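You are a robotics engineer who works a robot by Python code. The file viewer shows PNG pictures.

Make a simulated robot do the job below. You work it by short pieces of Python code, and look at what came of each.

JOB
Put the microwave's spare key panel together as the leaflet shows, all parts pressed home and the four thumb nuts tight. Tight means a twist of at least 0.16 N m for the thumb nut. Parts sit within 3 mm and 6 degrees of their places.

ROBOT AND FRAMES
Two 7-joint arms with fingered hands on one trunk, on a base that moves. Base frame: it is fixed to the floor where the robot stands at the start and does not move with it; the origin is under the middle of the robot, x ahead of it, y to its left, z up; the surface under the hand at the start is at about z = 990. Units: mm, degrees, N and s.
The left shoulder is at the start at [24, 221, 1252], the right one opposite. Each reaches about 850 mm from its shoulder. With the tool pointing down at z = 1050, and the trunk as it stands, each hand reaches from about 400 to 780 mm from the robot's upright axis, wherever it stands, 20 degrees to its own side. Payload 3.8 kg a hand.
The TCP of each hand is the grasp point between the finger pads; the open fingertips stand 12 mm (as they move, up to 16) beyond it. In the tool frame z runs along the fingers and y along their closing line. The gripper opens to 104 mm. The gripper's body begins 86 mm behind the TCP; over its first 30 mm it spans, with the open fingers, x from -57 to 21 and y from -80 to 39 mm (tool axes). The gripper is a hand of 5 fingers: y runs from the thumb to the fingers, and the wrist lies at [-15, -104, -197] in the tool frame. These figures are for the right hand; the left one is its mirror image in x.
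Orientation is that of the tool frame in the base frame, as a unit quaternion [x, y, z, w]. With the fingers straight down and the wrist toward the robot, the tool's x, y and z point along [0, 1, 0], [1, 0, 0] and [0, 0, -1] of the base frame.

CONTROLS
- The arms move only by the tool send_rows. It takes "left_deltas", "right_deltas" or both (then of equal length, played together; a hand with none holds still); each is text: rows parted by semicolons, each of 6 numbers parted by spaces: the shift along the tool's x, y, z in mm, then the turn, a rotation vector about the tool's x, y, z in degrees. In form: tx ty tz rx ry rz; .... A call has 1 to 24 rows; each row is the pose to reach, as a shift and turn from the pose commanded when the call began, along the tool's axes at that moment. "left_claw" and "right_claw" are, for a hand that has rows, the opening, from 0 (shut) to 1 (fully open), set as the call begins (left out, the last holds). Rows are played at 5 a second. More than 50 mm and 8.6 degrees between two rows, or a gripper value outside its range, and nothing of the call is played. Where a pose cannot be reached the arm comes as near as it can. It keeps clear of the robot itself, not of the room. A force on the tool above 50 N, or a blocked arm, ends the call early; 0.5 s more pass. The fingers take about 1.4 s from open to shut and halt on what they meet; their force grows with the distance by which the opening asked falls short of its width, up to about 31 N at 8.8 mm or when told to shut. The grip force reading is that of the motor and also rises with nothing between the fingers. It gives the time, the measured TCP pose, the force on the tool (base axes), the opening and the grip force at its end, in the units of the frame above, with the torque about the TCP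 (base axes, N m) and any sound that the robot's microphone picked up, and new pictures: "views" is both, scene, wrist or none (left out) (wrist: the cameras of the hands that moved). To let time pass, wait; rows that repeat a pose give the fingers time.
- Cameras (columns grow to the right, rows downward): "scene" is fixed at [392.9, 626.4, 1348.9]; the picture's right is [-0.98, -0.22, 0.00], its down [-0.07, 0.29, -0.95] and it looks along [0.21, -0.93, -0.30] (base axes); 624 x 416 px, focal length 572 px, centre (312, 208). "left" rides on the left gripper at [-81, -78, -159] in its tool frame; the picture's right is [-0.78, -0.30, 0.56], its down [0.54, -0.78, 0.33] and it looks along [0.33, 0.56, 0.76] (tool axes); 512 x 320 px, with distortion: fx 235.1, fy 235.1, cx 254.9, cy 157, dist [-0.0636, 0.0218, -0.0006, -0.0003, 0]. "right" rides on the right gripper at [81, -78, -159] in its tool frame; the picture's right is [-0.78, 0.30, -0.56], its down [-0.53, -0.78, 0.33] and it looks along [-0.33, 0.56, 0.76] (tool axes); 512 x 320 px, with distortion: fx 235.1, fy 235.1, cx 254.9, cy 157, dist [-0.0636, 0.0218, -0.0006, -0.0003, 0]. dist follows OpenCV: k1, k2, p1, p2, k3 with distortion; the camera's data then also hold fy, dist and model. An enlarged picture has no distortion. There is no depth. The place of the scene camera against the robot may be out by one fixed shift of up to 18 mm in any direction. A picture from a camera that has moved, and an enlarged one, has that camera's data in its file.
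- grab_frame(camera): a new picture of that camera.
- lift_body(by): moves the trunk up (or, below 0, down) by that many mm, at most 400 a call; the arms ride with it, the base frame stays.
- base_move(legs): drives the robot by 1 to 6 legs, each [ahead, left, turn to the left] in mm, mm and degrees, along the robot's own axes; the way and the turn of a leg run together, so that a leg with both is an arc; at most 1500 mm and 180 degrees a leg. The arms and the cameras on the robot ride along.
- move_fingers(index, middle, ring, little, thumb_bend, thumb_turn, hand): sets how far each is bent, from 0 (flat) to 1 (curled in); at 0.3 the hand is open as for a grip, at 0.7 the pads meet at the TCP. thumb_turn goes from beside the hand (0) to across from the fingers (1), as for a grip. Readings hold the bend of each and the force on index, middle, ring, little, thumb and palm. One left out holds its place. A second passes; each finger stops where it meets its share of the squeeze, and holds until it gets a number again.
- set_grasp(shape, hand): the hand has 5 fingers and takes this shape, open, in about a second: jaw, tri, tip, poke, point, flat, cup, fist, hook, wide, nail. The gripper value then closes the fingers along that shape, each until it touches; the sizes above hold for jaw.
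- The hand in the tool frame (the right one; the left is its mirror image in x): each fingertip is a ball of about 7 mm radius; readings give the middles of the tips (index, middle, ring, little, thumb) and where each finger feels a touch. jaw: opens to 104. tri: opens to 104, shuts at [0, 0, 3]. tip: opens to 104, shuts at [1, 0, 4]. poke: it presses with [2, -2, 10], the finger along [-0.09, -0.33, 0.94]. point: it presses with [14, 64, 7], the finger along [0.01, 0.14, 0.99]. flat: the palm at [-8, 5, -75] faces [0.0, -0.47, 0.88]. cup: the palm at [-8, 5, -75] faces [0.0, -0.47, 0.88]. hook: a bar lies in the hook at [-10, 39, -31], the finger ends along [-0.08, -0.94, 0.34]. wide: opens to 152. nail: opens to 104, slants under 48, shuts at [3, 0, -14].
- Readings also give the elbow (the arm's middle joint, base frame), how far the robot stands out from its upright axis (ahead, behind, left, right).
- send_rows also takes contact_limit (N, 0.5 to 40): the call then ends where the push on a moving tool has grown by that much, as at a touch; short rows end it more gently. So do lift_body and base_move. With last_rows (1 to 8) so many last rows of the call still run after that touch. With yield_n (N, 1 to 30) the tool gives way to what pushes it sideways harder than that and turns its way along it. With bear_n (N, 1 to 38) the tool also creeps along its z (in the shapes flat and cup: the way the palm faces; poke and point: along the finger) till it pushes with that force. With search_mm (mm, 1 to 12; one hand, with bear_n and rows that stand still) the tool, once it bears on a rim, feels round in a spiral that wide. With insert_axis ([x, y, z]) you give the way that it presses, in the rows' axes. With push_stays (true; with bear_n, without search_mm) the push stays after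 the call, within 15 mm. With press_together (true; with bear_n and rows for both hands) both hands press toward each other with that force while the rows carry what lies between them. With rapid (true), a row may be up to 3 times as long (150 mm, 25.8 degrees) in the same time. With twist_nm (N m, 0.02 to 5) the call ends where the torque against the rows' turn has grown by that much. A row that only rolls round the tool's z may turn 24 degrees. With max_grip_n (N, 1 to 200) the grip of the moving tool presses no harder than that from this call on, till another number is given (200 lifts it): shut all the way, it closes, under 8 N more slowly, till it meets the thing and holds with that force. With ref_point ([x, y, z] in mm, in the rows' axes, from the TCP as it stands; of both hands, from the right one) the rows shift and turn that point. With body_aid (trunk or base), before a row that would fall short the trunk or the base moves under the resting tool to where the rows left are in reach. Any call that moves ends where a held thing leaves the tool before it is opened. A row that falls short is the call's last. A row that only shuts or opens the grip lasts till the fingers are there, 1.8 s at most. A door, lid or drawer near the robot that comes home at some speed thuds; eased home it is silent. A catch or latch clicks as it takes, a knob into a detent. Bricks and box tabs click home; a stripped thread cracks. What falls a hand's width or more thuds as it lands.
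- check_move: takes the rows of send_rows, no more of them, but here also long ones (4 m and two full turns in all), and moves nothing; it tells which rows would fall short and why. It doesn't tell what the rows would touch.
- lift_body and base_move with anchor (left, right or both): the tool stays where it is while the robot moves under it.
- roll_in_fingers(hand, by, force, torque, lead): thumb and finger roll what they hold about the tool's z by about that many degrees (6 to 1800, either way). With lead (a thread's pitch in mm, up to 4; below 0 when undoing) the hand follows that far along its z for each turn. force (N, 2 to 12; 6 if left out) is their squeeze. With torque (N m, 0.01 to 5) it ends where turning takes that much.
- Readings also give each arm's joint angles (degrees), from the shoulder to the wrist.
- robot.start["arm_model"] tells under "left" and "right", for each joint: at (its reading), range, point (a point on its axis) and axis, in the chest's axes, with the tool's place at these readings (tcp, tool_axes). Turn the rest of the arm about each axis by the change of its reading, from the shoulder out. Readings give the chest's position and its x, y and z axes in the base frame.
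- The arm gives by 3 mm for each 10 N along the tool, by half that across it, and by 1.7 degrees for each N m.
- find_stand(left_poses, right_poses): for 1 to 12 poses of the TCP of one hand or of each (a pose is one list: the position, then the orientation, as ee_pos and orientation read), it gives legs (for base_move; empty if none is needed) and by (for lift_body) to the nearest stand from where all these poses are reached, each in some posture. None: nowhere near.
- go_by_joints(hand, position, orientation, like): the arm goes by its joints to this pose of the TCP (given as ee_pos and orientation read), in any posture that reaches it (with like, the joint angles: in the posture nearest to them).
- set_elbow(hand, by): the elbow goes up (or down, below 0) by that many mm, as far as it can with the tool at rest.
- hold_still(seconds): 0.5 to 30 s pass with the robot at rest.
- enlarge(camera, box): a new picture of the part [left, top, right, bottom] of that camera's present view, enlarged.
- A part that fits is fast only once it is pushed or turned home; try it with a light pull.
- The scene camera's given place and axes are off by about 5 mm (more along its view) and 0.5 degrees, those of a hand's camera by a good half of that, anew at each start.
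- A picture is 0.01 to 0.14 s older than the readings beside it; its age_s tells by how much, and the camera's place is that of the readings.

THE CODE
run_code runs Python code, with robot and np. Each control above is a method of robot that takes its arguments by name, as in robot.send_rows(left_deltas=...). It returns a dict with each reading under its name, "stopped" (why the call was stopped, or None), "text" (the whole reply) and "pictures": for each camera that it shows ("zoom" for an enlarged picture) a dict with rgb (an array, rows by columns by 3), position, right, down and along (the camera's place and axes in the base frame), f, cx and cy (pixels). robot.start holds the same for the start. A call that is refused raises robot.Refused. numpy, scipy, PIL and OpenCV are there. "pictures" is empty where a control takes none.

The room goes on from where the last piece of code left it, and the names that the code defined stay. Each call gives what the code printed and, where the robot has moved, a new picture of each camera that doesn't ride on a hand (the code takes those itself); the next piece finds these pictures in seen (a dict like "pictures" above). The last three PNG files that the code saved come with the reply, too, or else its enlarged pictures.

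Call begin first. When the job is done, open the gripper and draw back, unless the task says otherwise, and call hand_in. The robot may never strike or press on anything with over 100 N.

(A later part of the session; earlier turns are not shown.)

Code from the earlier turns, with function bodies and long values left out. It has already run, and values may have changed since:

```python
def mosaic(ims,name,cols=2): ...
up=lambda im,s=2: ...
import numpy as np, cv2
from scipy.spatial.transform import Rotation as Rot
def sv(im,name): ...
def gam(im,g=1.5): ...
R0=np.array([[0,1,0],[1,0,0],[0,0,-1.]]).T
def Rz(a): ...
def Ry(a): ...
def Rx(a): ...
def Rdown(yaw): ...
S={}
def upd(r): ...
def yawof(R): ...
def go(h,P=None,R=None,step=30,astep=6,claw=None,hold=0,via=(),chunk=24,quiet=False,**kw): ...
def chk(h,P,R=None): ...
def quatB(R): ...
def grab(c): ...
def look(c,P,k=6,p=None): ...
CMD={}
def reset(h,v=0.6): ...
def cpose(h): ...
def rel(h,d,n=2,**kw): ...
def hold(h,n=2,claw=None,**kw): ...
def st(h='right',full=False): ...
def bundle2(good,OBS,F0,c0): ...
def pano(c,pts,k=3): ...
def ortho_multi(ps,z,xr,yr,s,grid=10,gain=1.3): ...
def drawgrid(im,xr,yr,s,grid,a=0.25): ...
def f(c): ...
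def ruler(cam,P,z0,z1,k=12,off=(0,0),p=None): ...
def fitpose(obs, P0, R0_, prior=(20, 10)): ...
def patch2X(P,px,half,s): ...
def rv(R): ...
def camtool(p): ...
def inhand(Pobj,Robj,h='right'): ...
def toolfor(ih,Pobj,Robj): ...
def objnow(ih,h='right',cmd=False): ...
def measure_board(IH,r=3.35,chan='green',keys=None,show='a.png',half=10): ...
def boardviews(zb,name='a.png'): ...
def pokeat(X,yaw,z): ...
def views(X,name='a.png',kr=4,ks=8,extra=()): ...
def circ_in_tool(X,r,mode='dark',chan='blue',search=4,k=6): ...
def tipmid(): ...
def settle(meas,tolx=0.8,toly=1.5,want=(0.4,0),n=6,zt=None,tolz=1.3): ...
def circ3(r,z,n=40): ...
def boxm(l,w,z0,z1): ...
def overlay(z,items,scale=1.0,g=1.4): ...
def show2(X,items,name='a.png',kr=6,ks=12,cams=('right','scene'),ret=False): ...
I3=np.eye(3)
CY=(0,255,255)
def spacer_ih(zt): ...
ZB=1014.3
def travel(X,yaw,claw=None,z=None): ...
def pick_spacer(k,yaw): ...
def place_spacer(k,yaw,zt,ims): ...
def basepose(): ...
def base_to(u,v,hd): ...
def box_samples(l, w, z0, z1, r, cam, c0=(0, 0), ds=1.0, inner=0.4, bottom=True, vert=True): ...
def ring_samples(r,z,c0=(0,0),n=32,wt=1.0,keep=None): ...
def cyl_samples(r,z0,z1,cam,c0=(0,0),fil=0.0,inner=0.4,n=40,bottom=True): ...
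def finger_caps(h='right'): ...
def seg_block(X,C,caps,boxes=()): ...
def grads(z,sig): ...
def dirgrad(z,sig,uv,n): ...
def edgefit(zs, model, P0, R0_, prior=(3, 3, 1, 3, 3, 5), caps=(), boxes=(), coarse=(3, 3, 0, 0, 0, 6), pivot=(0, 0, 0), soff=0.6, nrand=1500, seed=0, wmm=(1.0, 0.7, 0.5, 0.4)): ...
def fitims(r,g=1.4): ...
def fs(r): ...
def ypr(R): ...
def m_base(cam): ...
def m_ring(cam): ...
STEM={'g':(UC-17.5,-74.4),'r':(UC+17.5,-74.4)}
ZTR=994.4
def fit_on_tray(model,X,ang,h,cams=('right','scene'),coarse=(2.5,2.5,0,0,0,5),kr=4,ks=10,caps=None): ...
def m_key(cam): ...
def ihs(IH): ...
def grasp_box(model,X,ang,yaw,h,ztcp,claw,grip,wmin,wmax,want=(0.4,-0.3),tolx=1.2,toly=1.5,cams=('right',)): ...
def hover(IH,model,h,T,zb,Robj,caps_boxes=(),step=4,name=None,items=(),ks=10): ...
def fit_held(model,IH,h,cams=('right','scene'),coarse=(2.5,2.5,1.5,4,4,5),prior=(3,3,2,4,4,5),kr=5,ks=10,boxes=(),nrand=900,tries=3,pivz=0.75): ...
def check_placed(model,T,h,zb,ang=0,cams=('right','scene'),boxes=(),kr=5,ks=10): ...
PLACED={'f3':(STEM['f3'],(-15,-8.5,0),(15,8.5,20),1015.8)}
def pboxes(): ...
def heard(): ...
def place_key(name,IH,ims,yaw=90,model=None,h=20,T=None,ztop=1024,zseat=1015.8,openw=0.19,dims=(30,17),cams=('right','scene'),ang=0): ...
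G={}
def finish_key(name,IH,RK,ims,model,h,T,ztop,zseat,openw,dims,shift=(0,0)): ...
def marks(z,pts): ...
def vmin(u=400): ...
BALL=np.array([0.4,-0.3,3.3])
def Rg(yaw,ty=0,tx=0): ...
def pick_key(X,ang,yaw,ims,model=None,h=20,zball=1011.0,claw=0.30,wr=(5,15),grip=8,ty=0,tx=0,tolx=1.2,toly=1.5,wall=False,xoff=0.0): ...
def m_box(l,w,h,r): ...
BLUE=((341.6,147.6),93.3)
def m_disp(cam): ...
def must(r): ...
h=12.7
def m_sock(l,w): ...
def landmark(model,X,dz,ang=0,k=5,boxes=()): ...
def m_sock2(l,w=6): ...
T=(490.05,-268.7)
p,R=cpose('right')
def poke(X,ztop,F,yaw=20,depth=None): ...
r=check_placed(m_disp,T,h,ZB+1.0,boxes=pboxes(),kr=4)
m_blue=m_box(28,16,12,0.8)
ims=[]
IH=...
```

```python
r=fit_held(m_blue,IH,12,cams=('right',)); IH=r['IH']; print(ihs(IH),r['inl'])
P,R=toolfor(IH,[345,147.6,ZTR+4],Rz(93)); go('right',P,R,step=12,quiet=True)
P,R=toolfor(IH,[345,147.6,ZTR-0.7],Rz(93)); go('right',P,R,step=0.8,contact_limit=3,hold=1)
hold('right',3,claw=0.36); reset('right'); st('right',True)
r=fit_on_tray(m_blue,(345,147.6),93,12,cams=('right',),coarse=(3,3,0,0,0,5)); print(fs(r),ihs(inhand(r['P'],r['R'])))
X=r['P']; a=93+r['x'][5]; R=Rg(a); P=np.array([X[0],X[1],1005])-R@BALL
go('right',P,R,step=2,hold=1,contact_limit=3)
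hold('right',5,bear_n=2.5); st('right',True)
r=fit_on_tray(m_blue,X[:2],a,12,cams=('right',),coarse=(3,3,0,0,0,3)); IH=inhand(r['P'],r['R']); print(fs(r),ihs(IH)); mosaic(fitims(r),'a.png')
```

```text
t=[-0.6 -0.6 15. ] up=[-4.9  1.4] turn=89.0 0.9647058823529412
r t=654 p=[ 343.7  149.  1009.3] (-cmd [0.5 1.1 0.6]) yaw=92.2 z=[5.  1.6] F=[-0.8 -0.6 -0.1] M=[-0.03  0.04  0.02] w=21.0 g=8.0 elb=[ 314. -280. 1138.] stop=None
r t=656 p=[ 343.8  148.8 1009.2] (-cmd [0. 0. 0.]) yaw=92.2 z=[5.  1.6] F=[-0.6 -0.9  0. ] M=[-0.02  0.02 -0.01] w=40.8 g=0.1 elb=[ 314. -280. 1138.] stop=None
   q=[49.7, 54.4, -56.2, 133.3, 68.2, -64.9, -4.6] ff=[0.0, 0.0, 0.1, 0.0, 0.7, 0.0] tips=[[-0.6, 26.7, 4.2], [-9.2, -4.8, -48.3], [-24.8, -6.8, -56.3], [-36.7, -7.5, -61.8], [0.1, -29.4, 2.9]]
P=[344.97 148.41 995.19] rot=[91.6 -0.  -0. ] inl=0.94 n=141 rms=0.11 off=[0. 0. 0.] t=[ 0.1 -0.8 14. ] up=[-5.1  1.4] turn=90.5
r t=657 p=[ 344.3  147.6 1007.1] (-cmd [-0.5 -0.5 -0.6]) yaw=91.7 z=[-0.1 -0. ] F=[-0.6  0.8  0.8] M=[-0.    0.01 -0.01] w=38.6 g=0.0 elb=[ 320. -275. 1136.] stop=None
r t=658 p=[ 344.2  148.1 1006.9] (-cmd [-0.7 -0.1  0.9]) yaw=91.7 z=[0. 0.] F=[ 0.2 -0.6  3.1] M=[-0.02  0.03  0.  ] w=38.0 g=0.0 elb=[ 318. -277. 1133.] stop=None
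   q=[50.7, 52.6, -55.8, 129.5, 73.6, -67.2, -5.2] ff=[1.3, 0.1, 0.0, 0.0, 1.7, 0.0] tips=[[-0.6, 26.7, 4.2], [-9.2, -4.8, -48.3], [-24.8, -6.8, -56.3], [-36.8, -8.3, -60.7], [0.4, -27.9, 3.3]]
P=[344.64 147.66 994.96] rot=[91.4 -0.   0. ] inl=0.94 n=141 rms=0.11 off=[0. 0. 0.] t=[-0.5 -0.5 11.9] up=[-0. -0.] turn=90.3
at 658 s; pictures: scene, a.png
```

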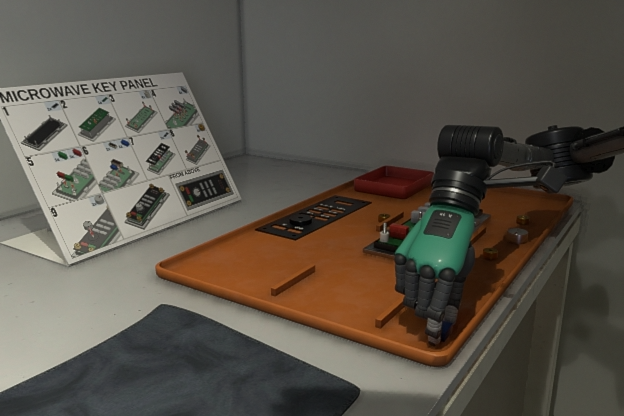

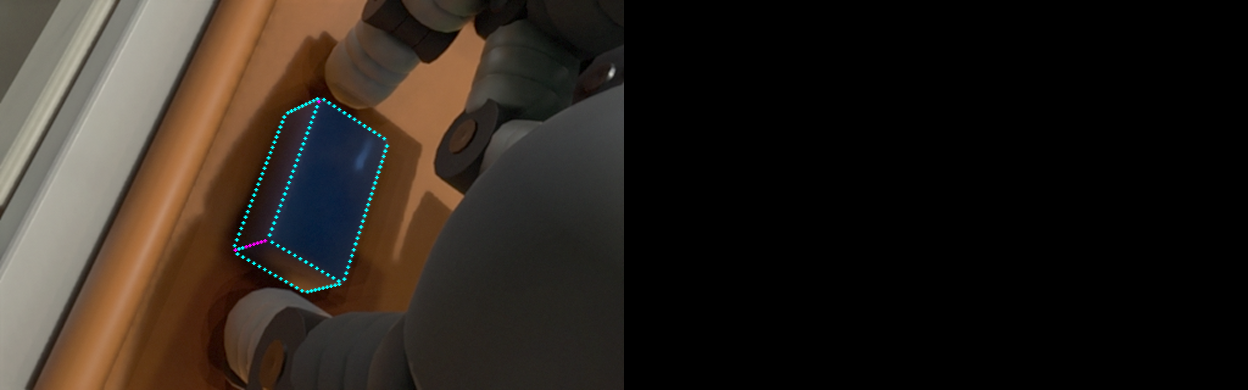

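```python
hold('right',8,claw=0.0,max_grip_n=7,bear_n=2.0); st('right',True)
p,_=cpose('right'); go('right',p+[0,0,14],None,step=4,quiet=True); go('right',p+[10,0,50],None,step=15,hold=1)
r=fit_held(m_blue,IH,12,cams=('right',)); IH=r['IH']; print(ihs(IH),r['inl']); ims=fitims(r)
if IH[0][2]<14:
    T=(490.05,-240.7); RK=Rz(0); h=12
    P,R=toolfor(IH,[T[0],T[1],1045],RK); print(yawof(R)); travel((480,-30),50); travel(P,R)
    IH,r=hover(IH,m_blue,h,T,1046,RK,step=12,caps_boxes=pboxes()); ims+=fitims(r); dz=-r['x'][8]
    o,r2=landmark(m_sock2(16),(490.05,-240.4,ZB),dz,boxes=pboxes()); o3,r3=landmark(m_key,(472.55,-217.6,1016.4),dz,k=4)
    print('dz',round(dz,1),'blue socket off',o,r2['inl'],'key off',o3,r3['inl']); ims+=fitims(r2)
mosaic(ims,'a.png')
```

```text
r t=660 p=[ 344.7  147.2 1008. ] (-cmd [-0.1 -0.9  0.5]) yaw=91.7 z=[-0.   0.1] F=[-0.7 -0.6  1.8] M=[0.06 0.02 0.  ] w=22.4 g=7.2 elb=[ 317. -274. 1134.] stop=None
   q=[50.7, 52.6, -55.7, 129.6, 73.6, -67.2, -5.1] ff=[9.4, 0.0, 0.0, 0.0, 7.1, 0.0] tips=[[0.6, 19.7, 3.6], [-8.2, -3.5, -57.0], [-24.8, -6.2, -63.7], [-37.1, -7.2, -69.6], [0.0, -18.8, 2.9]]
r t=663 p=[ 355.5  148.2 1056.4] (-cmd [ 0.4  0.  -0.6]) yaw=91.7 z=[-0.1 -0. ] F=[ 0.6 -0.3 -0.3] M=[-0.04  0.    0.02] w=21.7 g=7.0 elb=[ 331. -266. 1152.] stop=None
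t=[ 0.9  2.2 12.2] up=[-4.   0.7] turn=90.3 0.93
0.299615822829948
r t=669 p=[ 487.5 -241.6 1057.2] (-cmd [-0.2 -0.6 -0.7]) yaw=0.2 z=[ 0.7 -4.1] F=[ 0.2  0.3 -0.3] M=[-0.04 -0.03  0.05] w=22.0 g=6.7 elb=[ 109. -398. 1360.] stop=None
   fit t=[ 2.1 -0.9 10.5] up=[-0.2  0.1] turn=89.4 inl 0.91 n 209 | rel. target: hand [-3.3  0.5  0.5] scene [-3.2  0.8 -0.2] [-3.9 -0.6  0.8]
dz 0.7 blue socket off [ 0.25 -0.79] 0.9523809523809523 key off [0.14 0.39] 0.9022988505747126
at 669 s; pictures: scene, a.png
```

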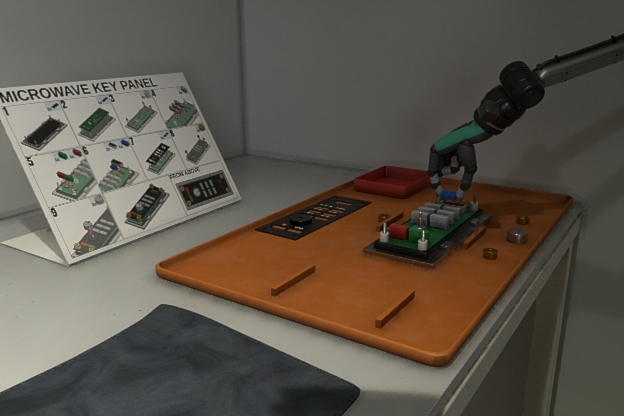

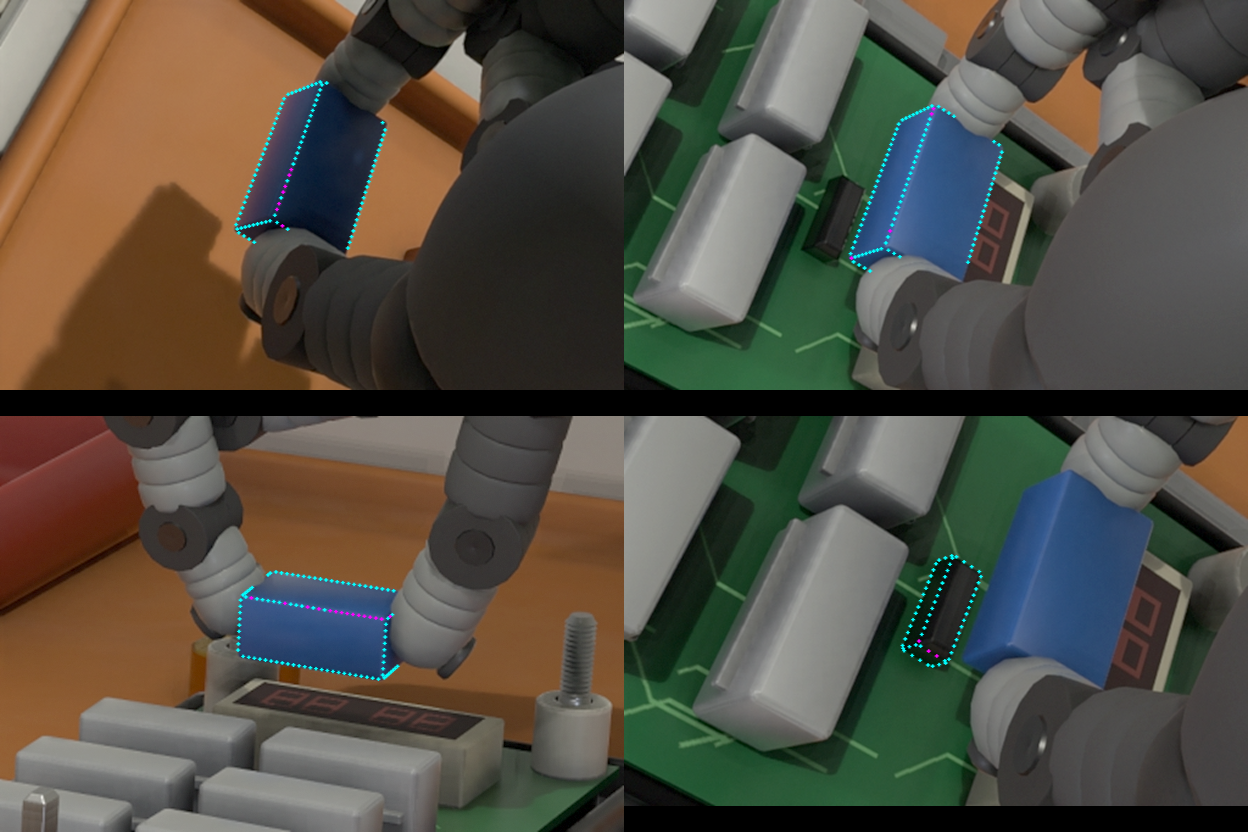

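```python
T=(490.1,-240.9)
P,R=toolfor(IH,[T[0],T[1],1042],RK); go('right',P,R,step=2,astep=1.5,quiet=True)
P,R=toolfor(IH,[T[0],T[1],1025],RK); must(go('right',P,R,step=2,contact_limit=4,hold=1))
r=fit_held(m_blue,IH,h,boxes=pboxes()); IH1=r['IH']; print(ihs(IH1),(r['P']-[T[0],T[1],ZB]).round(1),r['x'][6:9],rv(r['R']@RK.T).round(1),r['inl']); ims=fitims(r)
assert r['inl']>0.7
IH=(0.6*IH1[0]+0.4*IH[0],IH1[1])
P,R=toolfor(IH,[T[0],T[1],1023.5],RK); go('right',P,R,step=1,astep=1,quiet=True)
P,R=toolfor(IH,[T[0],T[1],1016],RK); go('right',P,R,step=0.5,contact_limit=4)
r=fit_held(m_blue,IH,h,boxes=pboxes(),coarse=(2.5,2.5,2,8,3,3)); print(ihs(r['IH']),(r['P']-[T[0],T[1],ZB]).round(1),r['x'][6:9],rv(r['R']@RK.T).round(1),r['inl']); ims+=fitims(r); mosaic(ims,'a.png')
```

```text
r t=672 p=[ 490.1 -243.6 1036.9] (-cmd [-0.6 -0.5  1.1]) yaw=-0.5 z=[ 0.2 -0.5] F=[-0.5 -0.8  0.8] M=[-0.03 -0.01 -0.02] w=22.8 g=6.6 elb=[ 116. -401. 1355.] stop=None
t=[ 1.8 -2.  12.7] up=[1.1 0.5] turn=93.0 [-1.9 -0.9  9.9] [1.05 0.33 0.21] [-1.5  0.2 -3.5] 0.9736842105263158
r t=676 p=[ 489.5 -242.8 1033.3] (-cmd [-2.2  0.3  2.2]) yaw=2.9 z=[0.3 1.1] F=[ 0.2 -0.5  2. ] M=[ 0.   -0.01  0.02] w=21.0 g=7.2 elb=[ 111. -399. 1353.] stop=stopped in row 14 (right hand): the force on the tool changed by as much as was asked; the commanded pose now lies on the row's line, as far along as the tool got
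   | stopped in row 14 (right hand): the force on the tool changed by as much as was asked; the commanded pose now lies on the row's line, as far along as the tool got
t=[ 2.3 -1.2 11.9] up=[-5.5  0.8] turn=90.2 [-1.8  0.5  7.2] [-0.    0.29 -0.91] [6.6 0.7 2.6] 0.9171974522292994
at 677 s; pictures: scene, a.png
```

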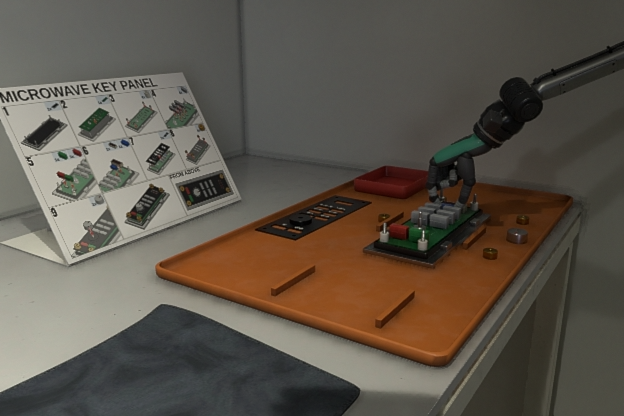

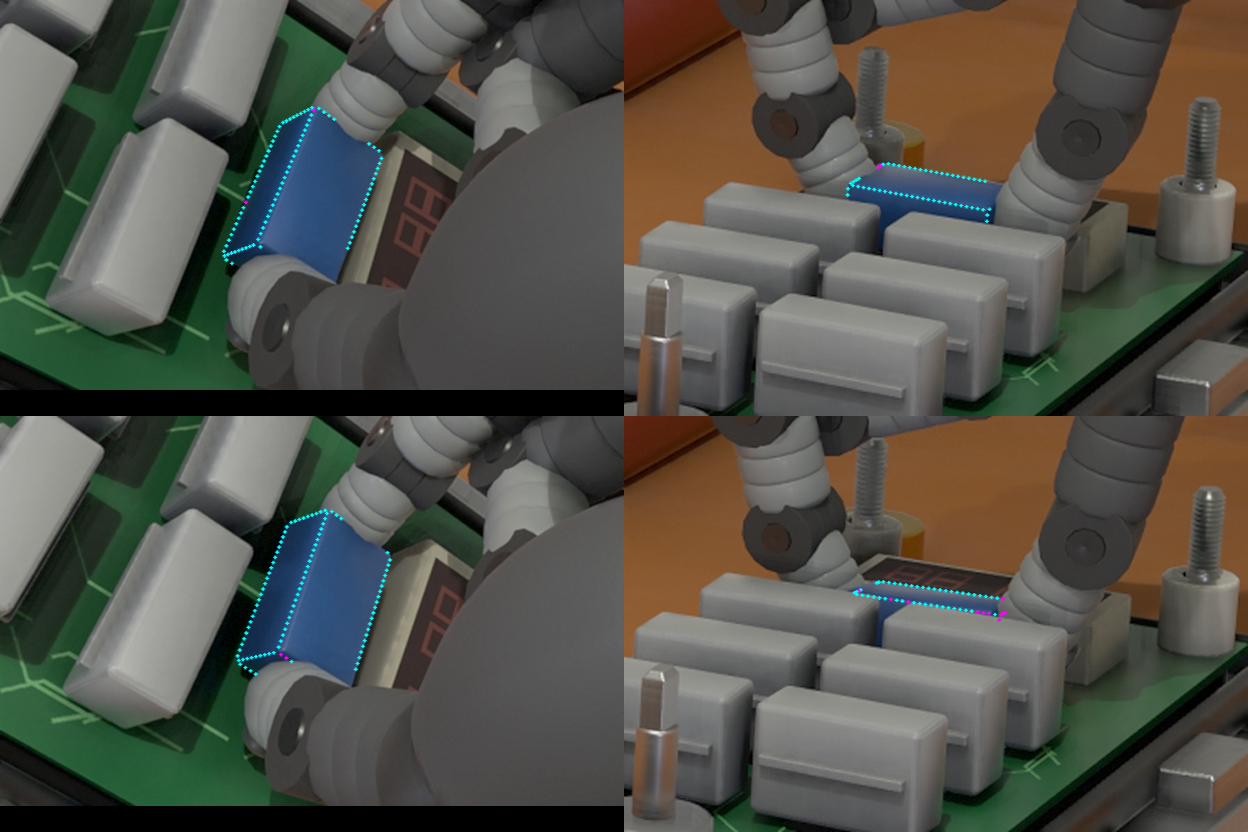

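```python
def pr(r,T,z0,RK): print('   ',ihs(r['IH']),'rel',(r['P']-[T[0],T[1],z0]).round(1),'scene off',r['x'][6:9].round(1),'rot',rv(r['R']@RK.T).round(1),'inl %.2f'%r['inl'])
IH=(np.array([1.9,-1.6,12.2]),R0.T@Rz(-1.0)@Rx(0.0)); T=(490.6,-240.3)
P,R=toolfor(IH,[T[0],T[1],1023.5],RK); go('right',P,R,step=1,astep=1,hold=1)
r=fit_held(m_blue,IH,h,boxes=pboxes(),coarse=(2.5,2.5,2,8,3,4)); pr(r,T,ZB,RK); ims=fitims(r)
P,R=toolfor(IH,[T[0],T[1],1016],RK); go('right',P,R,step=0.5,contact_limit=4)
r=fit_held(m_blue,IH,h,boxes=pboxes(),coarse=(2.5,2.5,2,8,3,4)); pr(r,T,ZB,RK); ims+=fitims(r); mosaic(ims,'a.png')
```

```text
r t=678 p=[ 491.  -241.6 1036.6] (-cmd [-1.   0.4  0.4]) yaw=0.9 z=[-0.3  0.1] F=[ 0.1 -0.2  0.4] M=[0.01 0.   0.01] w=21.0 g=7.2 elb=[ 116. -401. 1351.] stop=None
    t=[ 2.  -2.7 11.3] up=[-4.6  0.9] turn=91.1 rel [-2.4  0.6 11. ] scene off [-0.4 -0.1 -0.3] rot [ 4.7  1.3 -0.3] inl 0.93
r t=681 p=[ 490.2 -242.4 1032.1] (-cmd [-1.9 -0.2 -0. ]) yaw=0.9 z=[-0.3  0.1] F=[ 0.2 -1.2  1.3] M=[ 0.02  0.02 -0.03] w=22.6 g=7.2 elb=[ 119. -400. 1353.] stop=stopped in row 13 (right hand): the force on the tool changed by as much as was asked; the commanded pose now lies on the row's line, as far along as the tool got
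   | stopped in row 13 (right hand): the force on the tool changed by as much as was asked; the commanded pose now lies on the row's line, as far along as the tool got
    t=[ 1.5  0.1 11.3] up=[-3.7  2. ] turn=88.9 rel [-0.4 -0.5  6.5] scene off [-0.   0.2 -0.5] rot [3.8 2.3 1.9] inl 0.96
at 681 s; pictures: scene, a.png
```

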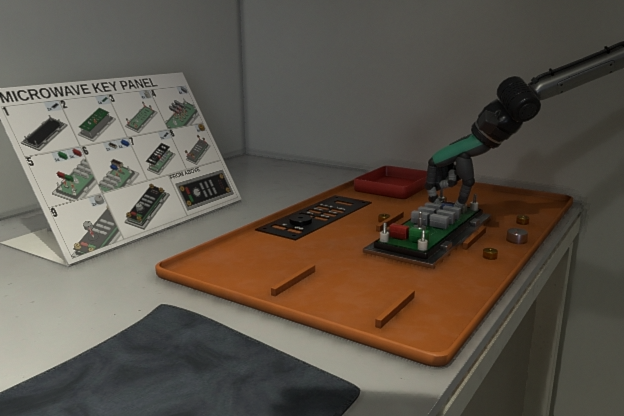

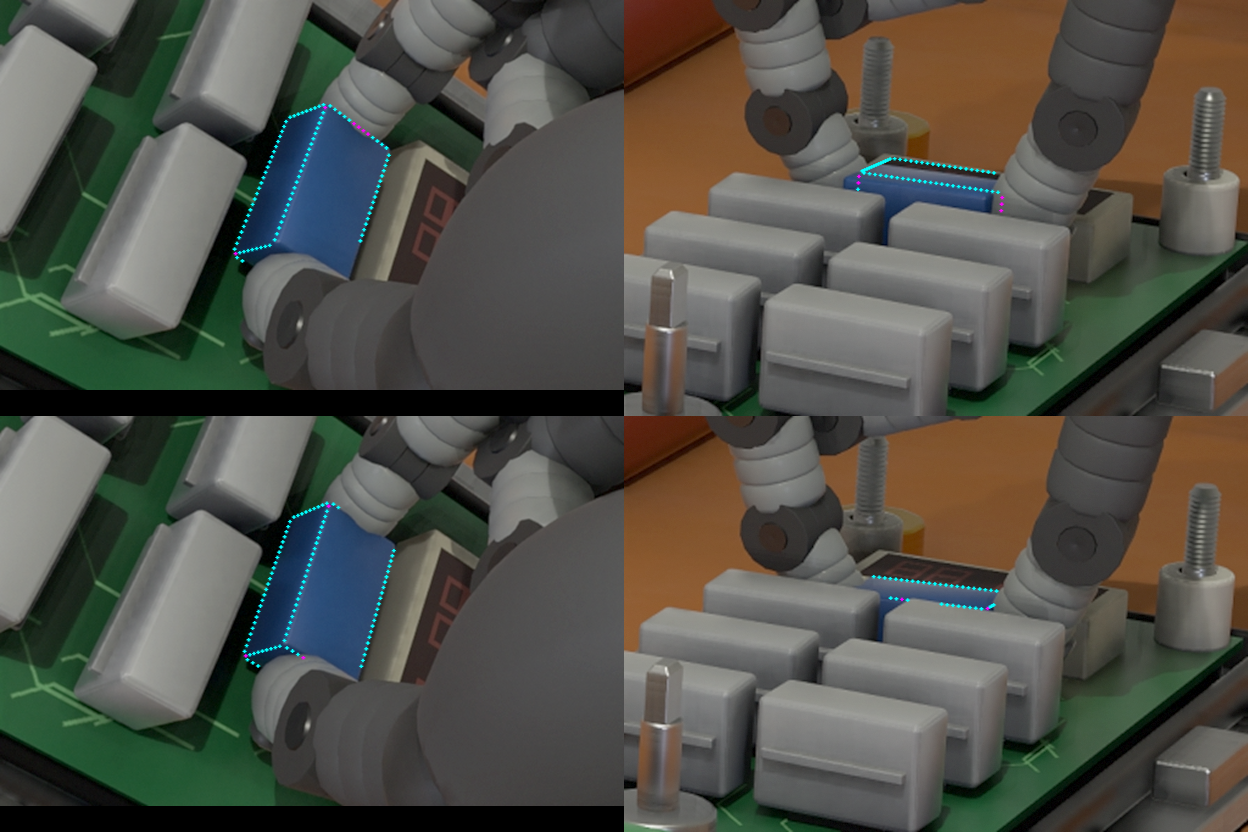

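```python
def relevel(r,RK,gain=0.8,shift=(0,0,0)):
    dy=rv(r['R']@RK.T); p,R=cpose('right'); Q=Rot.from_rotvec(-np.radians(dy)*gain).as_matrix(); piv=r['P']
    return piv+Q@(p-piv)+np.array(shift,float),Q@R
p2,R2=relevel(r,RK,0.9,(0.3,0.3,0))
go('right',p2+[0,0,-6],R2,via=[(p2,R2)],step=0.5,astep=1,contact_limit=9)
r=fit_held(m_blue,r['IH'],h,boxes=pboxes(),coarse=(2.5,2.5,2,8,3,4),cams=('right',)); pr(r,T,ZB,RK); ims=fitims(r)
grab('scene'); ims.append(gam(look('scene',(490,-240,1026),10)['rgb'],1.4)); mosaic(ims,'a.png'); st('right',True)
```

```text
r t=685 p=[ 490.7 -239.6 1028.7] (-cmd [-1.3  1.6  2.4]) yaw=-0.8 z=[ 2.1 -3.4] F=[-0.9 -0.   7.1] M=[0.03 0.   0.01] w=23.9 g=6.8 elb=[ 117. -402. 1350.] stop=None
    t=[-1.3 -1.1 11.1] up=[2.4 1.7] turn=89.1 rel [-0.6 -1.3  3.4] scene off [0. 0. 0.] rot [-5.8 -0.3 -0. ] inl 0.97
r t=685 p=[ 490.7 -239.6 1028.7] (-cmd [-1.3  1.6  2.4]) yaw=-0.8 z=[ 2.1 -3.4] F=[-0.9 -0.   7.1] M=[0.03 0.   0.01] w=23.9 g=6.8 elb=[ 117. -402. 1350.] stop=None
   q=[46.8, 118.2, -61.6, 131.4, 58.0, -42.6, 59.9] ff=[7.5, 0.0, 0.0, 0.1, 8.6, 0.1] tips=[[0.6, 18.2, 4.4], [-7.8, -2.2, -59.2], [-24.8, -3.8, -65.4], [-36.6, -5.1, -71.3], [-0.2, -19.3, 3.3]]
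at 685 s; pictures: scene, a.png
```

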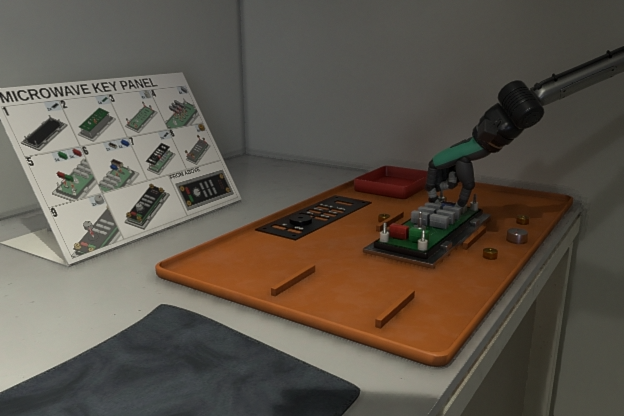

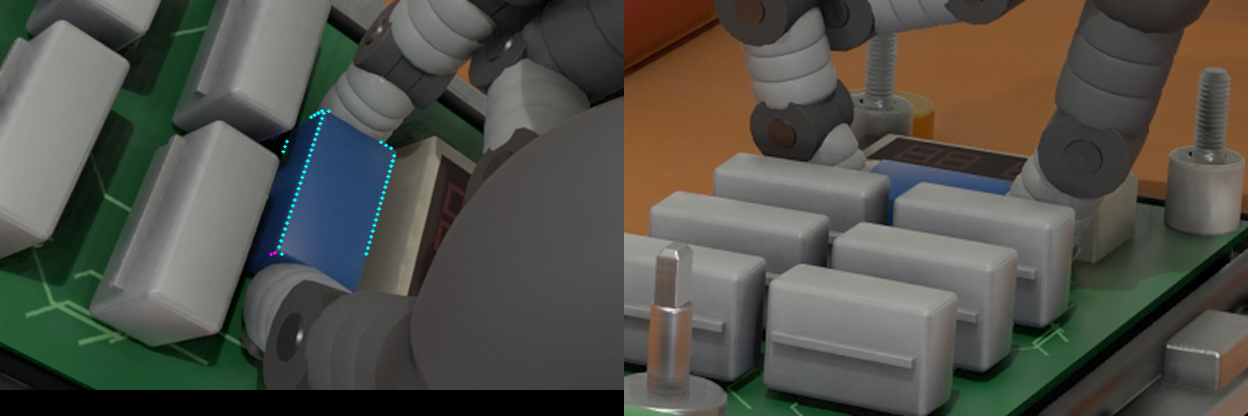

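```python
p,R=cpose('right'); go('right',p+[0,-1.4,0],None,step=0.5,hold=2)
r=fit_held(m_blue,r['IH'],h,boxes=pboxes(),coarse=(2.5,2.5,2,8,3,4),cams=('right',)); pr(r,T,ZB,RK); ims=fitims(r)
p,R=cpose('right'); go('right',p+[0,0,2.5],None,step=1,hold=1)
hold('right',4,claw=0.36); st('right',True)
p,R=cpose('right'); go('right',p+[0,0,14],None,step=2,contact_limit=5)
p,R=cpose('right'); go('right',[p[0]+25,p[1]-35,1075],20,via=[([p[0],p[1],1068],None)],step=8,hold=1)
r=check_placed(m_blue,T,h,ZB+3,boxes=pboxes(),kr=5); ims+=fitims(r); mosaic(ims,'a.png')
```

```text
r t=686 p=[ 490.5 -240.2 1028.5] (-cmd [-1.5  2.4  2.2]) yaw=-0.8 z=[ 2.1 -3.4] F=[-0.1  0.3  6.1] M=[ 0.01 -0.01  0.  ] w=23.9 g=6.8 elb=[ 119. -402. 1350.] stop=None
    t=[-1.1  0.2 10.3] up=[0.3 2.1] turn=89.2 rel [ 0.5 -1.7  4. ] scene off [0. 0. 0.] rot [-3.7  0.1 -0.1] inl 0.94
r t=687 p=[ 490.8 -241.7 1029.8] (-cmd [-1.2  0.9  1. ]) yaw=-0.6 z=[ 1.9 -3.4] F=[-0.8  1.9  3.9] M=[0.01 0.01 0.06] w=24.0 g=7.1 elb=[ 119. -400. 1348.] stop=None
r t=689 p=[ 490.1 -241.8 1028.4] (-cmd [-1.6  0.7 -0.1]) yaw=-0.7 z=[ 1.9 -3.4] F=[-0.9  0.9  0.5] M=[ 0.    0.05 -0.02] w=37.2 g=0.1 elb=[ 118. -396. 1347.] stop=None
   q=[46.7, 118.5, -61.7, 131.3, 58.5, -42.2, 59.3] ff=[0.0, 0.1, 0.0, 0.1, 1.3, 0.0] tips=[[-0.1, 25.6, 4.6], [-8.0, -4.1, -46.9], [-25.6, -7.4, -54.8], [-35.4, -8.5, -62.0], [-0.2, -26.9, 2.6]]
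r t=691 p=[ 491.8 -241.  1043.4] (-cmd [0.1 1.2 0.5]) yaw=-0.7 z=[ 1.9 -3.4] F=[ 0.1 -0.2 -0.3] M=[-0.02  0.02 -0.01] w=36.5 g=0.1 elb=[ 112. -400. 1351.] stop=None
r t=693 p=[ 515.9 -277.3 1075.5] (-cmd [-0.6 -0.1  0.3]) yaw=19.7 z=[0. 0.] F=[ 0.2 -0.7  0. ] M=[-0.02 -0.02  0.01] w=36.5 g=0.0 elb=[ 109. -405. 1341.] stop=None
   placed: hand [-0.6 -2.   1.9] scene [-0.5 -1.9  1.6] rot [ 1.5  0.5 -0.9] inl 0.89
at 693 s; pictures: scene, a.png
```

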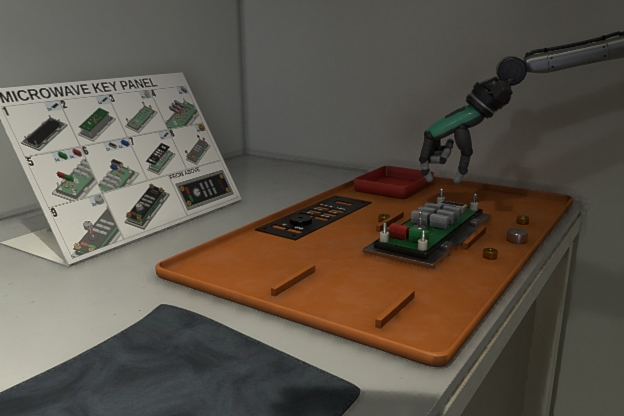

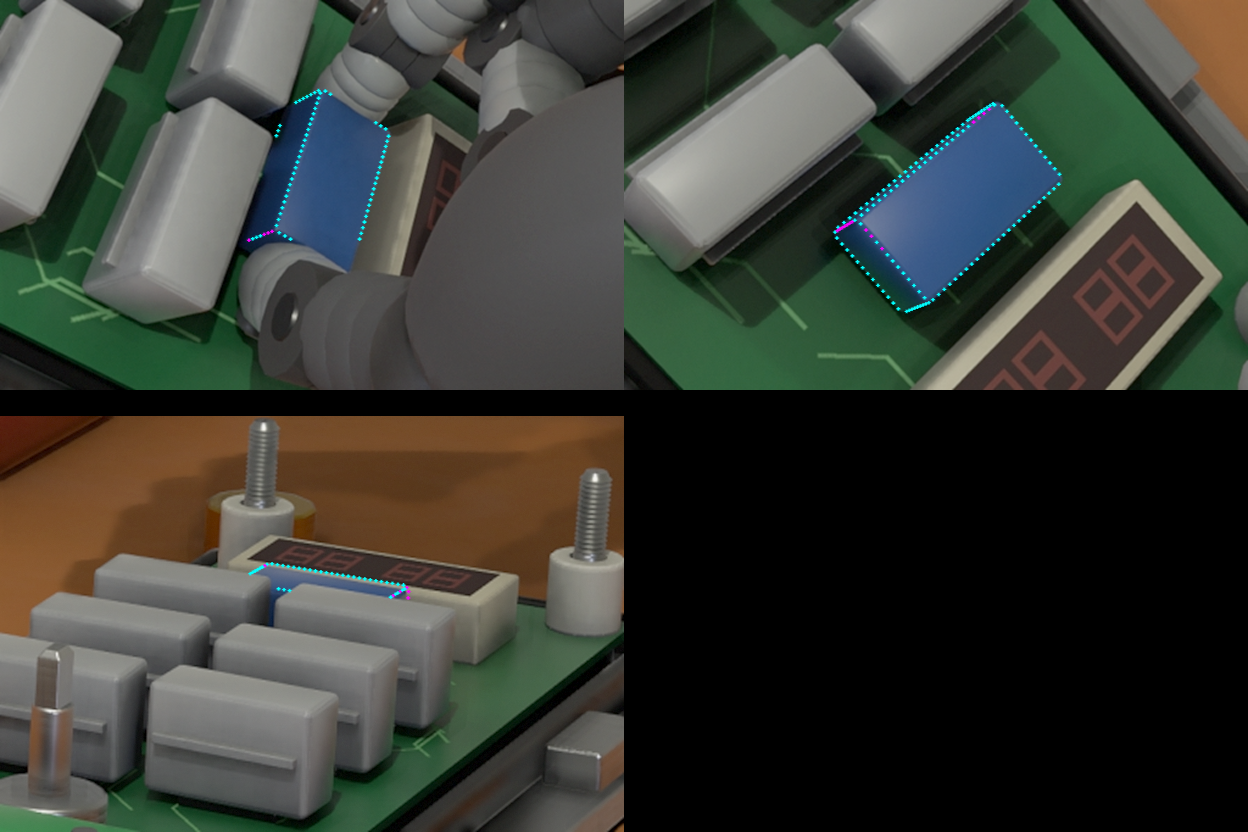

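```python
go('right',(500,-250,1090),10,step=10,quiet=True)
upd(robot.set_grasp(shape='poke',hand='right')); reset('right')
for i in range(2): go('right',(492-i*2,-243,1080-10*i),10,step=10,hold=1,quiet=True)
poke((490.8,-241.7),1031,24,yaw=10,depth=21)
p,R=cpose('right'); go('right',[p[0]+25,p[1]-35,1075],20,via=[([p[0],p[1],1068],None)],step=8,hold=1)
r=check_placed(m_blue,(490.05,-241.3),h,ZB+0.5,boxes=pboxes(),kr=5,cams=('right',)); ims=fitims(r)
r=check_placed(m_disp,(490.05,-269.3),12.7,ZB,boxes=pboxes(),kr=4); ims+=fitims(r); mosaic(ims,'a.png')
```

```text
r t=705 p=[ 493.1 -244.4 1038.1] (-cmd [ 4.9 -0.3 10. ]) yaw=10.2 z=[1.1 0.1] F=[-0.5 -0.2  3.7] M=[ 0.   -0.03 -0.01] w=0.0 g=0.0 elb=[ 108. -397. 1360.] stop=stopped in row 20 (right hand): the force on the tool changed by as much as was asked; the commanded pose now lies on the row's line, as far along as the tool got
   | heard: snap | stopped in row 20 (right hand): the force on the tool changed by as much as was asked; the commanded pose now lies on the row's line, as far along as the tool got
     [4.1, 0.0, 0.0, 0.0, 0.1, 0.1] [1.8, 2.1, 3.4]
  !! off command by [ 4.56 -0.53 -1.  ]
r t=708 p=[ 517.8 -278.1 1075.1] (-cmd [0.1 0.6 0. ]) yaw=19.9 z=[ 0.1 -0.3] F=[ 0.3 -0.1  0.3] M=[ 0.   -0.01 -0.02] w=0.0 g=0.0 elb=[ 111. -403. 1342.] stop=None
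   placed: hand [0.2 0.5 1.7] scene [0.2 0.5 1.7] rot [-0.1  0.6 -0.3] inl 0.81
   placed: hand [0.5 0.7 1. ] scene [0.  0.8 0.1] rot [ 0.3 -0.1  0.3] inl 0.93
at 708 s; pictures: scene, a.png
```

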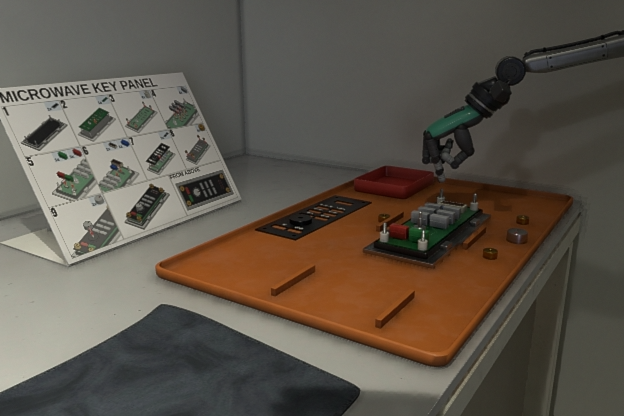

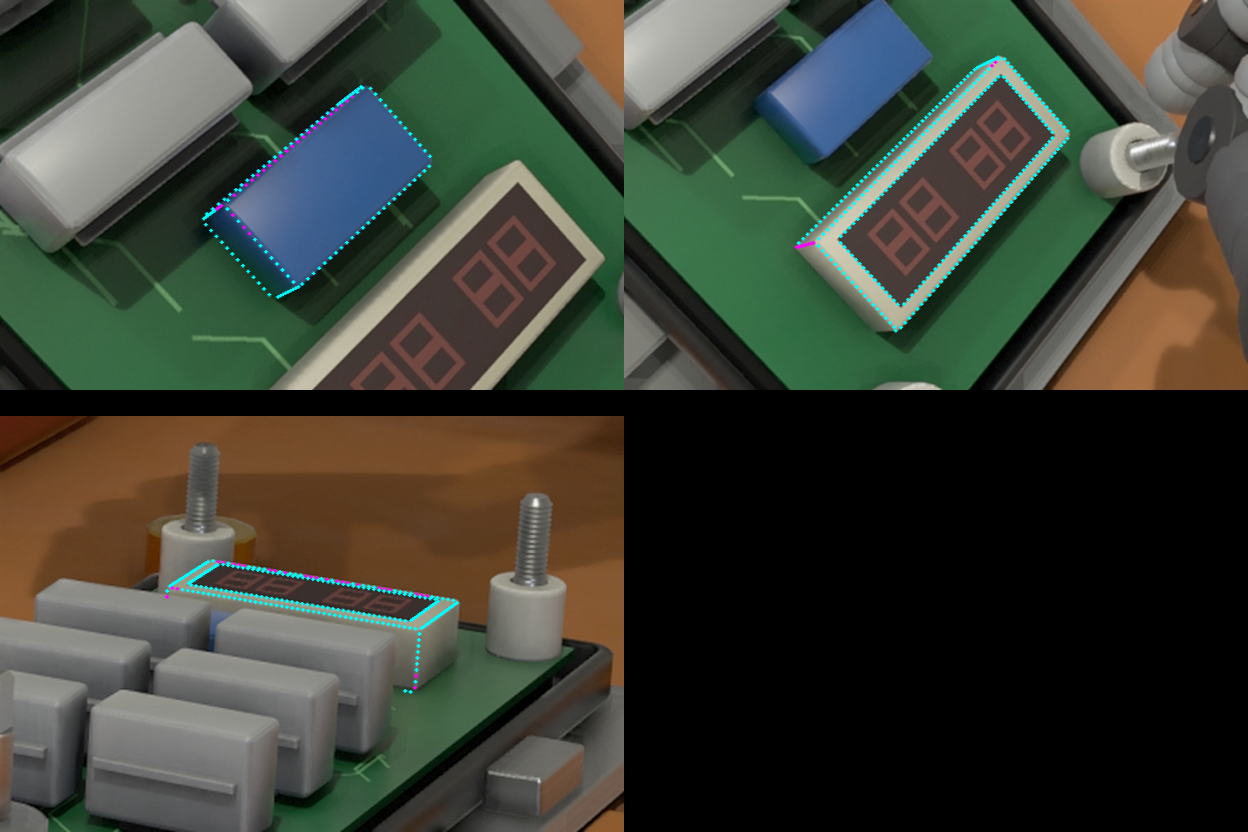

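```python
PLACED['blue']=((490.05,-240.8),(-14,-8,0),(14,8,12),ZB)
Rv=Ry(-35)@Rdown(10)
print(chk('right',(470,-335,1085),Rv).split('\n')[0])
go('right',(500,-320,1100),10,step=20,quiet=True)
go('right',(470,-335,1085),Rv,step=15,astep=6,hold=1); st('right',True); print(vmin(0))
p=grab('right'); print(p['position'])
zs=[look('right',X,k) for X,k in (((485,-250,1020),5),((475,-190,1022),4),((475,-80,1022),5))]
ims=[overlay(z,[(boxm(28,16,0,12),(490.05,-240.8,ZB),I3,CY)] if i==0 else [],624/512,1.5) for i,z in enumerate(zs)]
mosaic(ims+[p['rgb']],'a.png'); sv(up(gam(zs[0]['rgb'],1.8),2.4),'b.png')
```

```text
every row is in reach
r t=711 p=[ 469.1 -336.8 1084. ] (-cmd [-0.6 -1.3 -0.7]) yaw=12.0 z=[33.1 -0.1] F=[-0.4 -0.3  0.8] M=[-0.04 -0.    0.  ] w=0.0 g=0.1 elb=[ -43. -377. 1274.] stop=None
r t=711 p=[ 469.1 -336.8 1084. ] (-cmd [-0.6 -1.3 -0.7]) yaw=12.0 z=[33.1 -0.1] F=[-0.4 -0.3  0.8] M=[-0.04 -0.    0.  ] w=0.0 g=0.1 elb=[ -43. -377. 1274.] stop=None
   q=[86.0, 144.0, -101.5, 131.5, 59.1, -3.4, 19.0] ff=[0.0, 0.1, 0.1, 0.1, 0.0, 0.0] tips=[[1.7, 0.9, 3.3], [-9.3, -3.9, -47.6], [-24.6, -7.6, -55.2], [-37.4, -8.6, -62.0], [6.5, -3.0, -40.9]]
-518.4557572270937
[ 302.   -268.5  1159.32]
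at 711 s; pictures: scene, a.png, b.png
```

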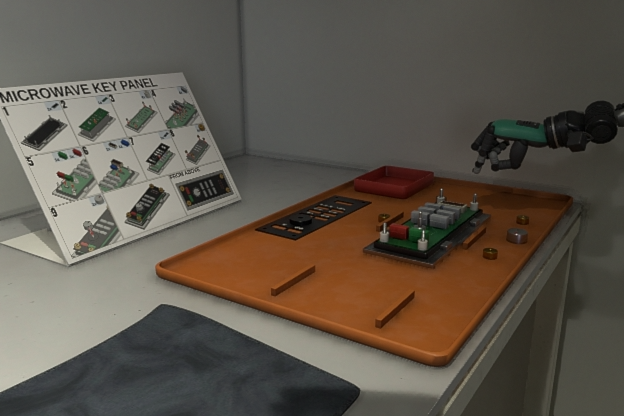

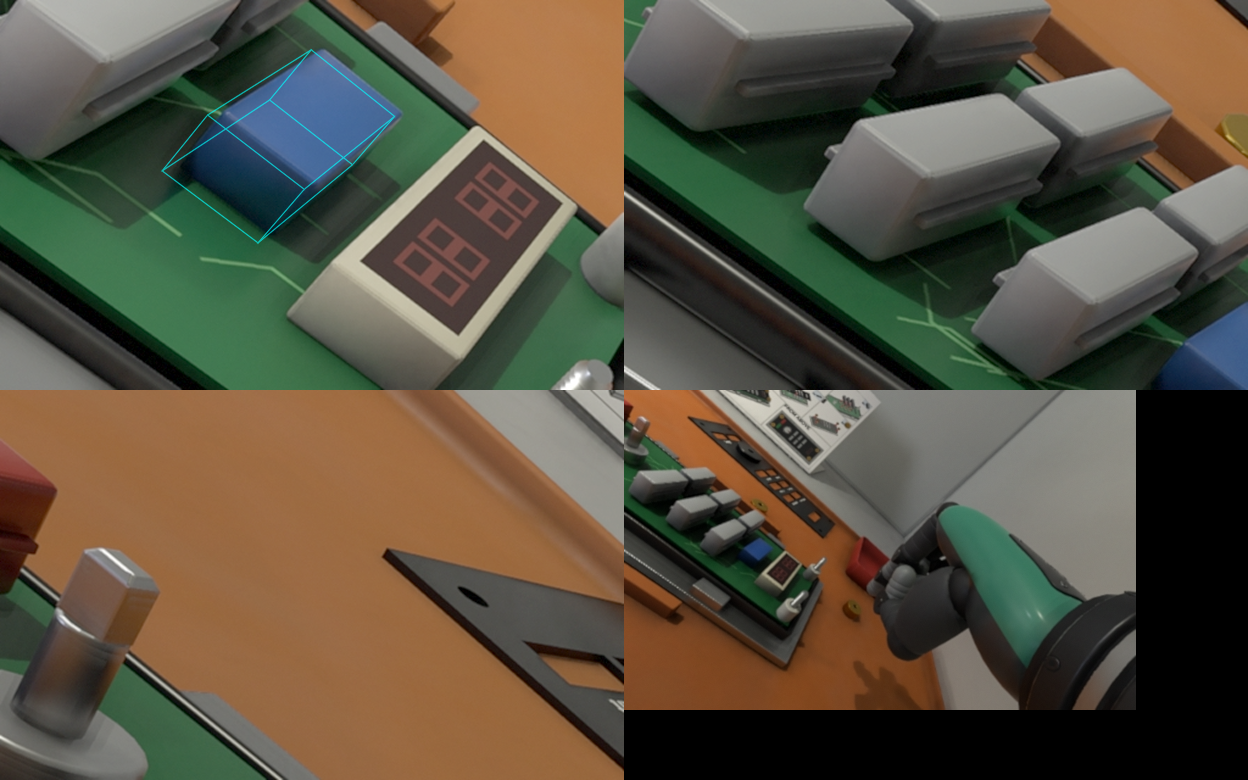

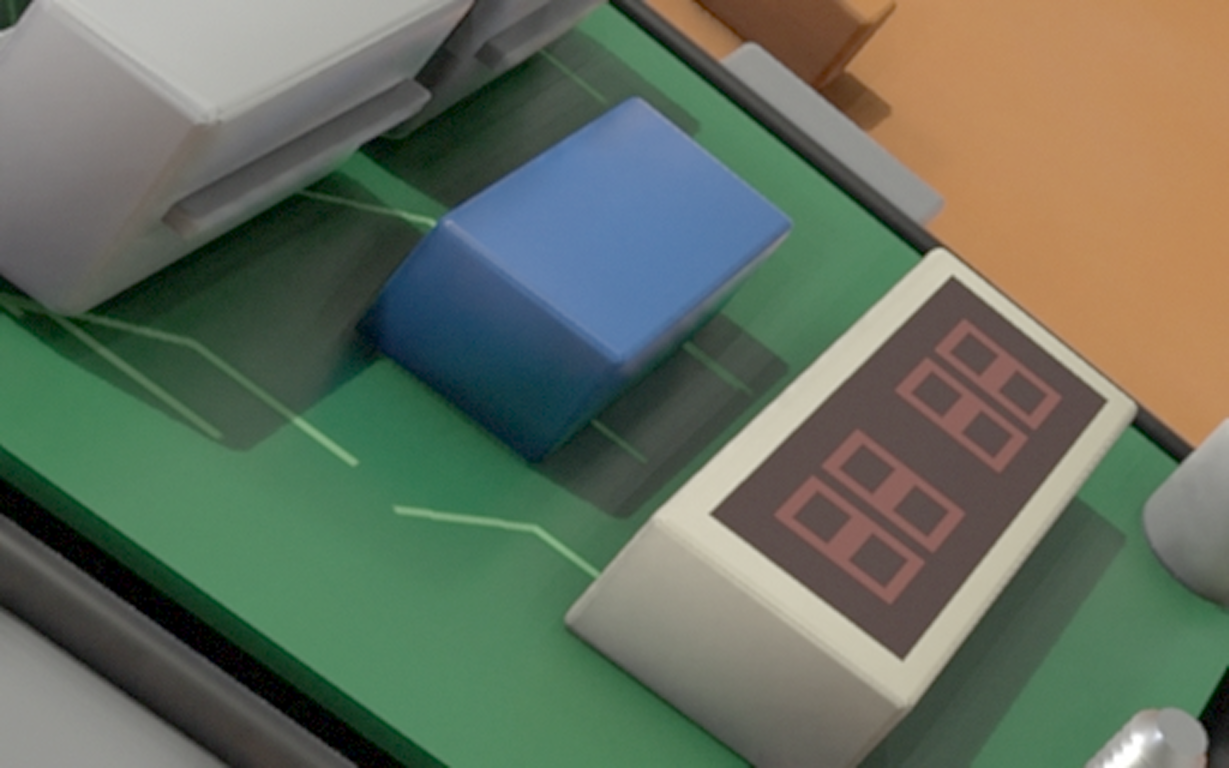

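```python
grab('right')
def fit_z(model,X,k=4,free=(0.01,0.01,3),co=(0,0,3),skip=None):
    z=look('right',np.array(X)+[0,0,8],k)
    r=edgefit([z],model,X,I3,prior=(*free,0.5,0.5,2),coarse=(*co,0,0,0),nrand=400,boxes=[b for kk,b in zip(PLACED,pboxes()) if kk!=skip],caps=finger_caps()); return r
r=fit_z(m_disp,[490.05,-268.8,ZB],free=(3,3,0.01),co=(3,3,0),skip='disp'); off=r['P']-[490.05,-268.8,ZB]; print('frame offset',off,r['inl'])
r=fit_z(m_blue,np.array([490.05,-240.8,ZB])+off,free=(0.01,2,3),co=(0,2,3),skip='blue'); print('blue',r['P']-off-[490.05,-240.8,ZB],r['inl'])
for k in ('n3','f3','n2','f2','n1','f1'):
    X=np.array([STEM[k][0]-0.2,STEM[k][1],1016.3])
    r=fit_z(m_key,X+off,free=(0.01,2,3),co=(0,2,3),skip=k); print(k,r['P']-off-X,ypr(r['R']),round(r['inl'],2))
go('right',(520,-250,1110),20,step=20,astep=6); st('right',True)
```

```text
frame offset [ 1.93 -0.72  0.  ] 1.0
blue [-0.    0.22  0.46] 0.9787234042553191
n3 [-0.    0.25  0.28] [-0.2 -0.1  0. ] 0.88
f3 [-0.    0.32  0.3 ] [ 2.  -0.1  0.1] 0.91
n2 [-0.    0.27  0.28] [-0.3 -0.   0.1] 0.93
f2 [-0.    0.27  0.27] [ 0.9 -0.1  0.1] 0.99
n1 [0.   0.22 0.22] [-1.4  0.1  0.2] 0.91
f1 [-0.    0.16  0.25] [ 0.4 -0.1  0. ] 0.97
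r t=712 p=[ 519.4 -249.4 1110.5] (-cmd [-0.4  0.4  0.3]) yaw=19.7 z=[-0.3  0.1] F=[ 0.6 -0.1  0.1] M=[0.01 0.01 0.  ] w=0.0 g=0.0 elb=[ 115. -398. 1356.] stop=None
r t=712 p=[ 519.4 -249.4 1110.5] (-cmd [-0.4  0.4  0.3]) yaw=19.7 z=[-0.3  0.1] F=[ 0.6 -0.1  0.1] M=[0.01 0.01 0.  ] w=0.0 g=0.0 elb=[ 115. -398. 1356.] stop=None
   q=[47.5, 119.2, -50.2, 116.1, 105.7, -43.2, 3.7] ff=[0.0, 0.0, 0.0, 0.1, 0.0, 0.0] tips=[[1.7, 0.9, 3.3], [-9.3, -3.9, -47.6], [-24.6, -7.6, -55.2], [-37.4, -8.6, -62.0], [6.5, -3.0, -40.9]]
at 712 s; pictures: scene, 1566_zoom.png, 1567_zoom.png, 1568_zoom.png
```

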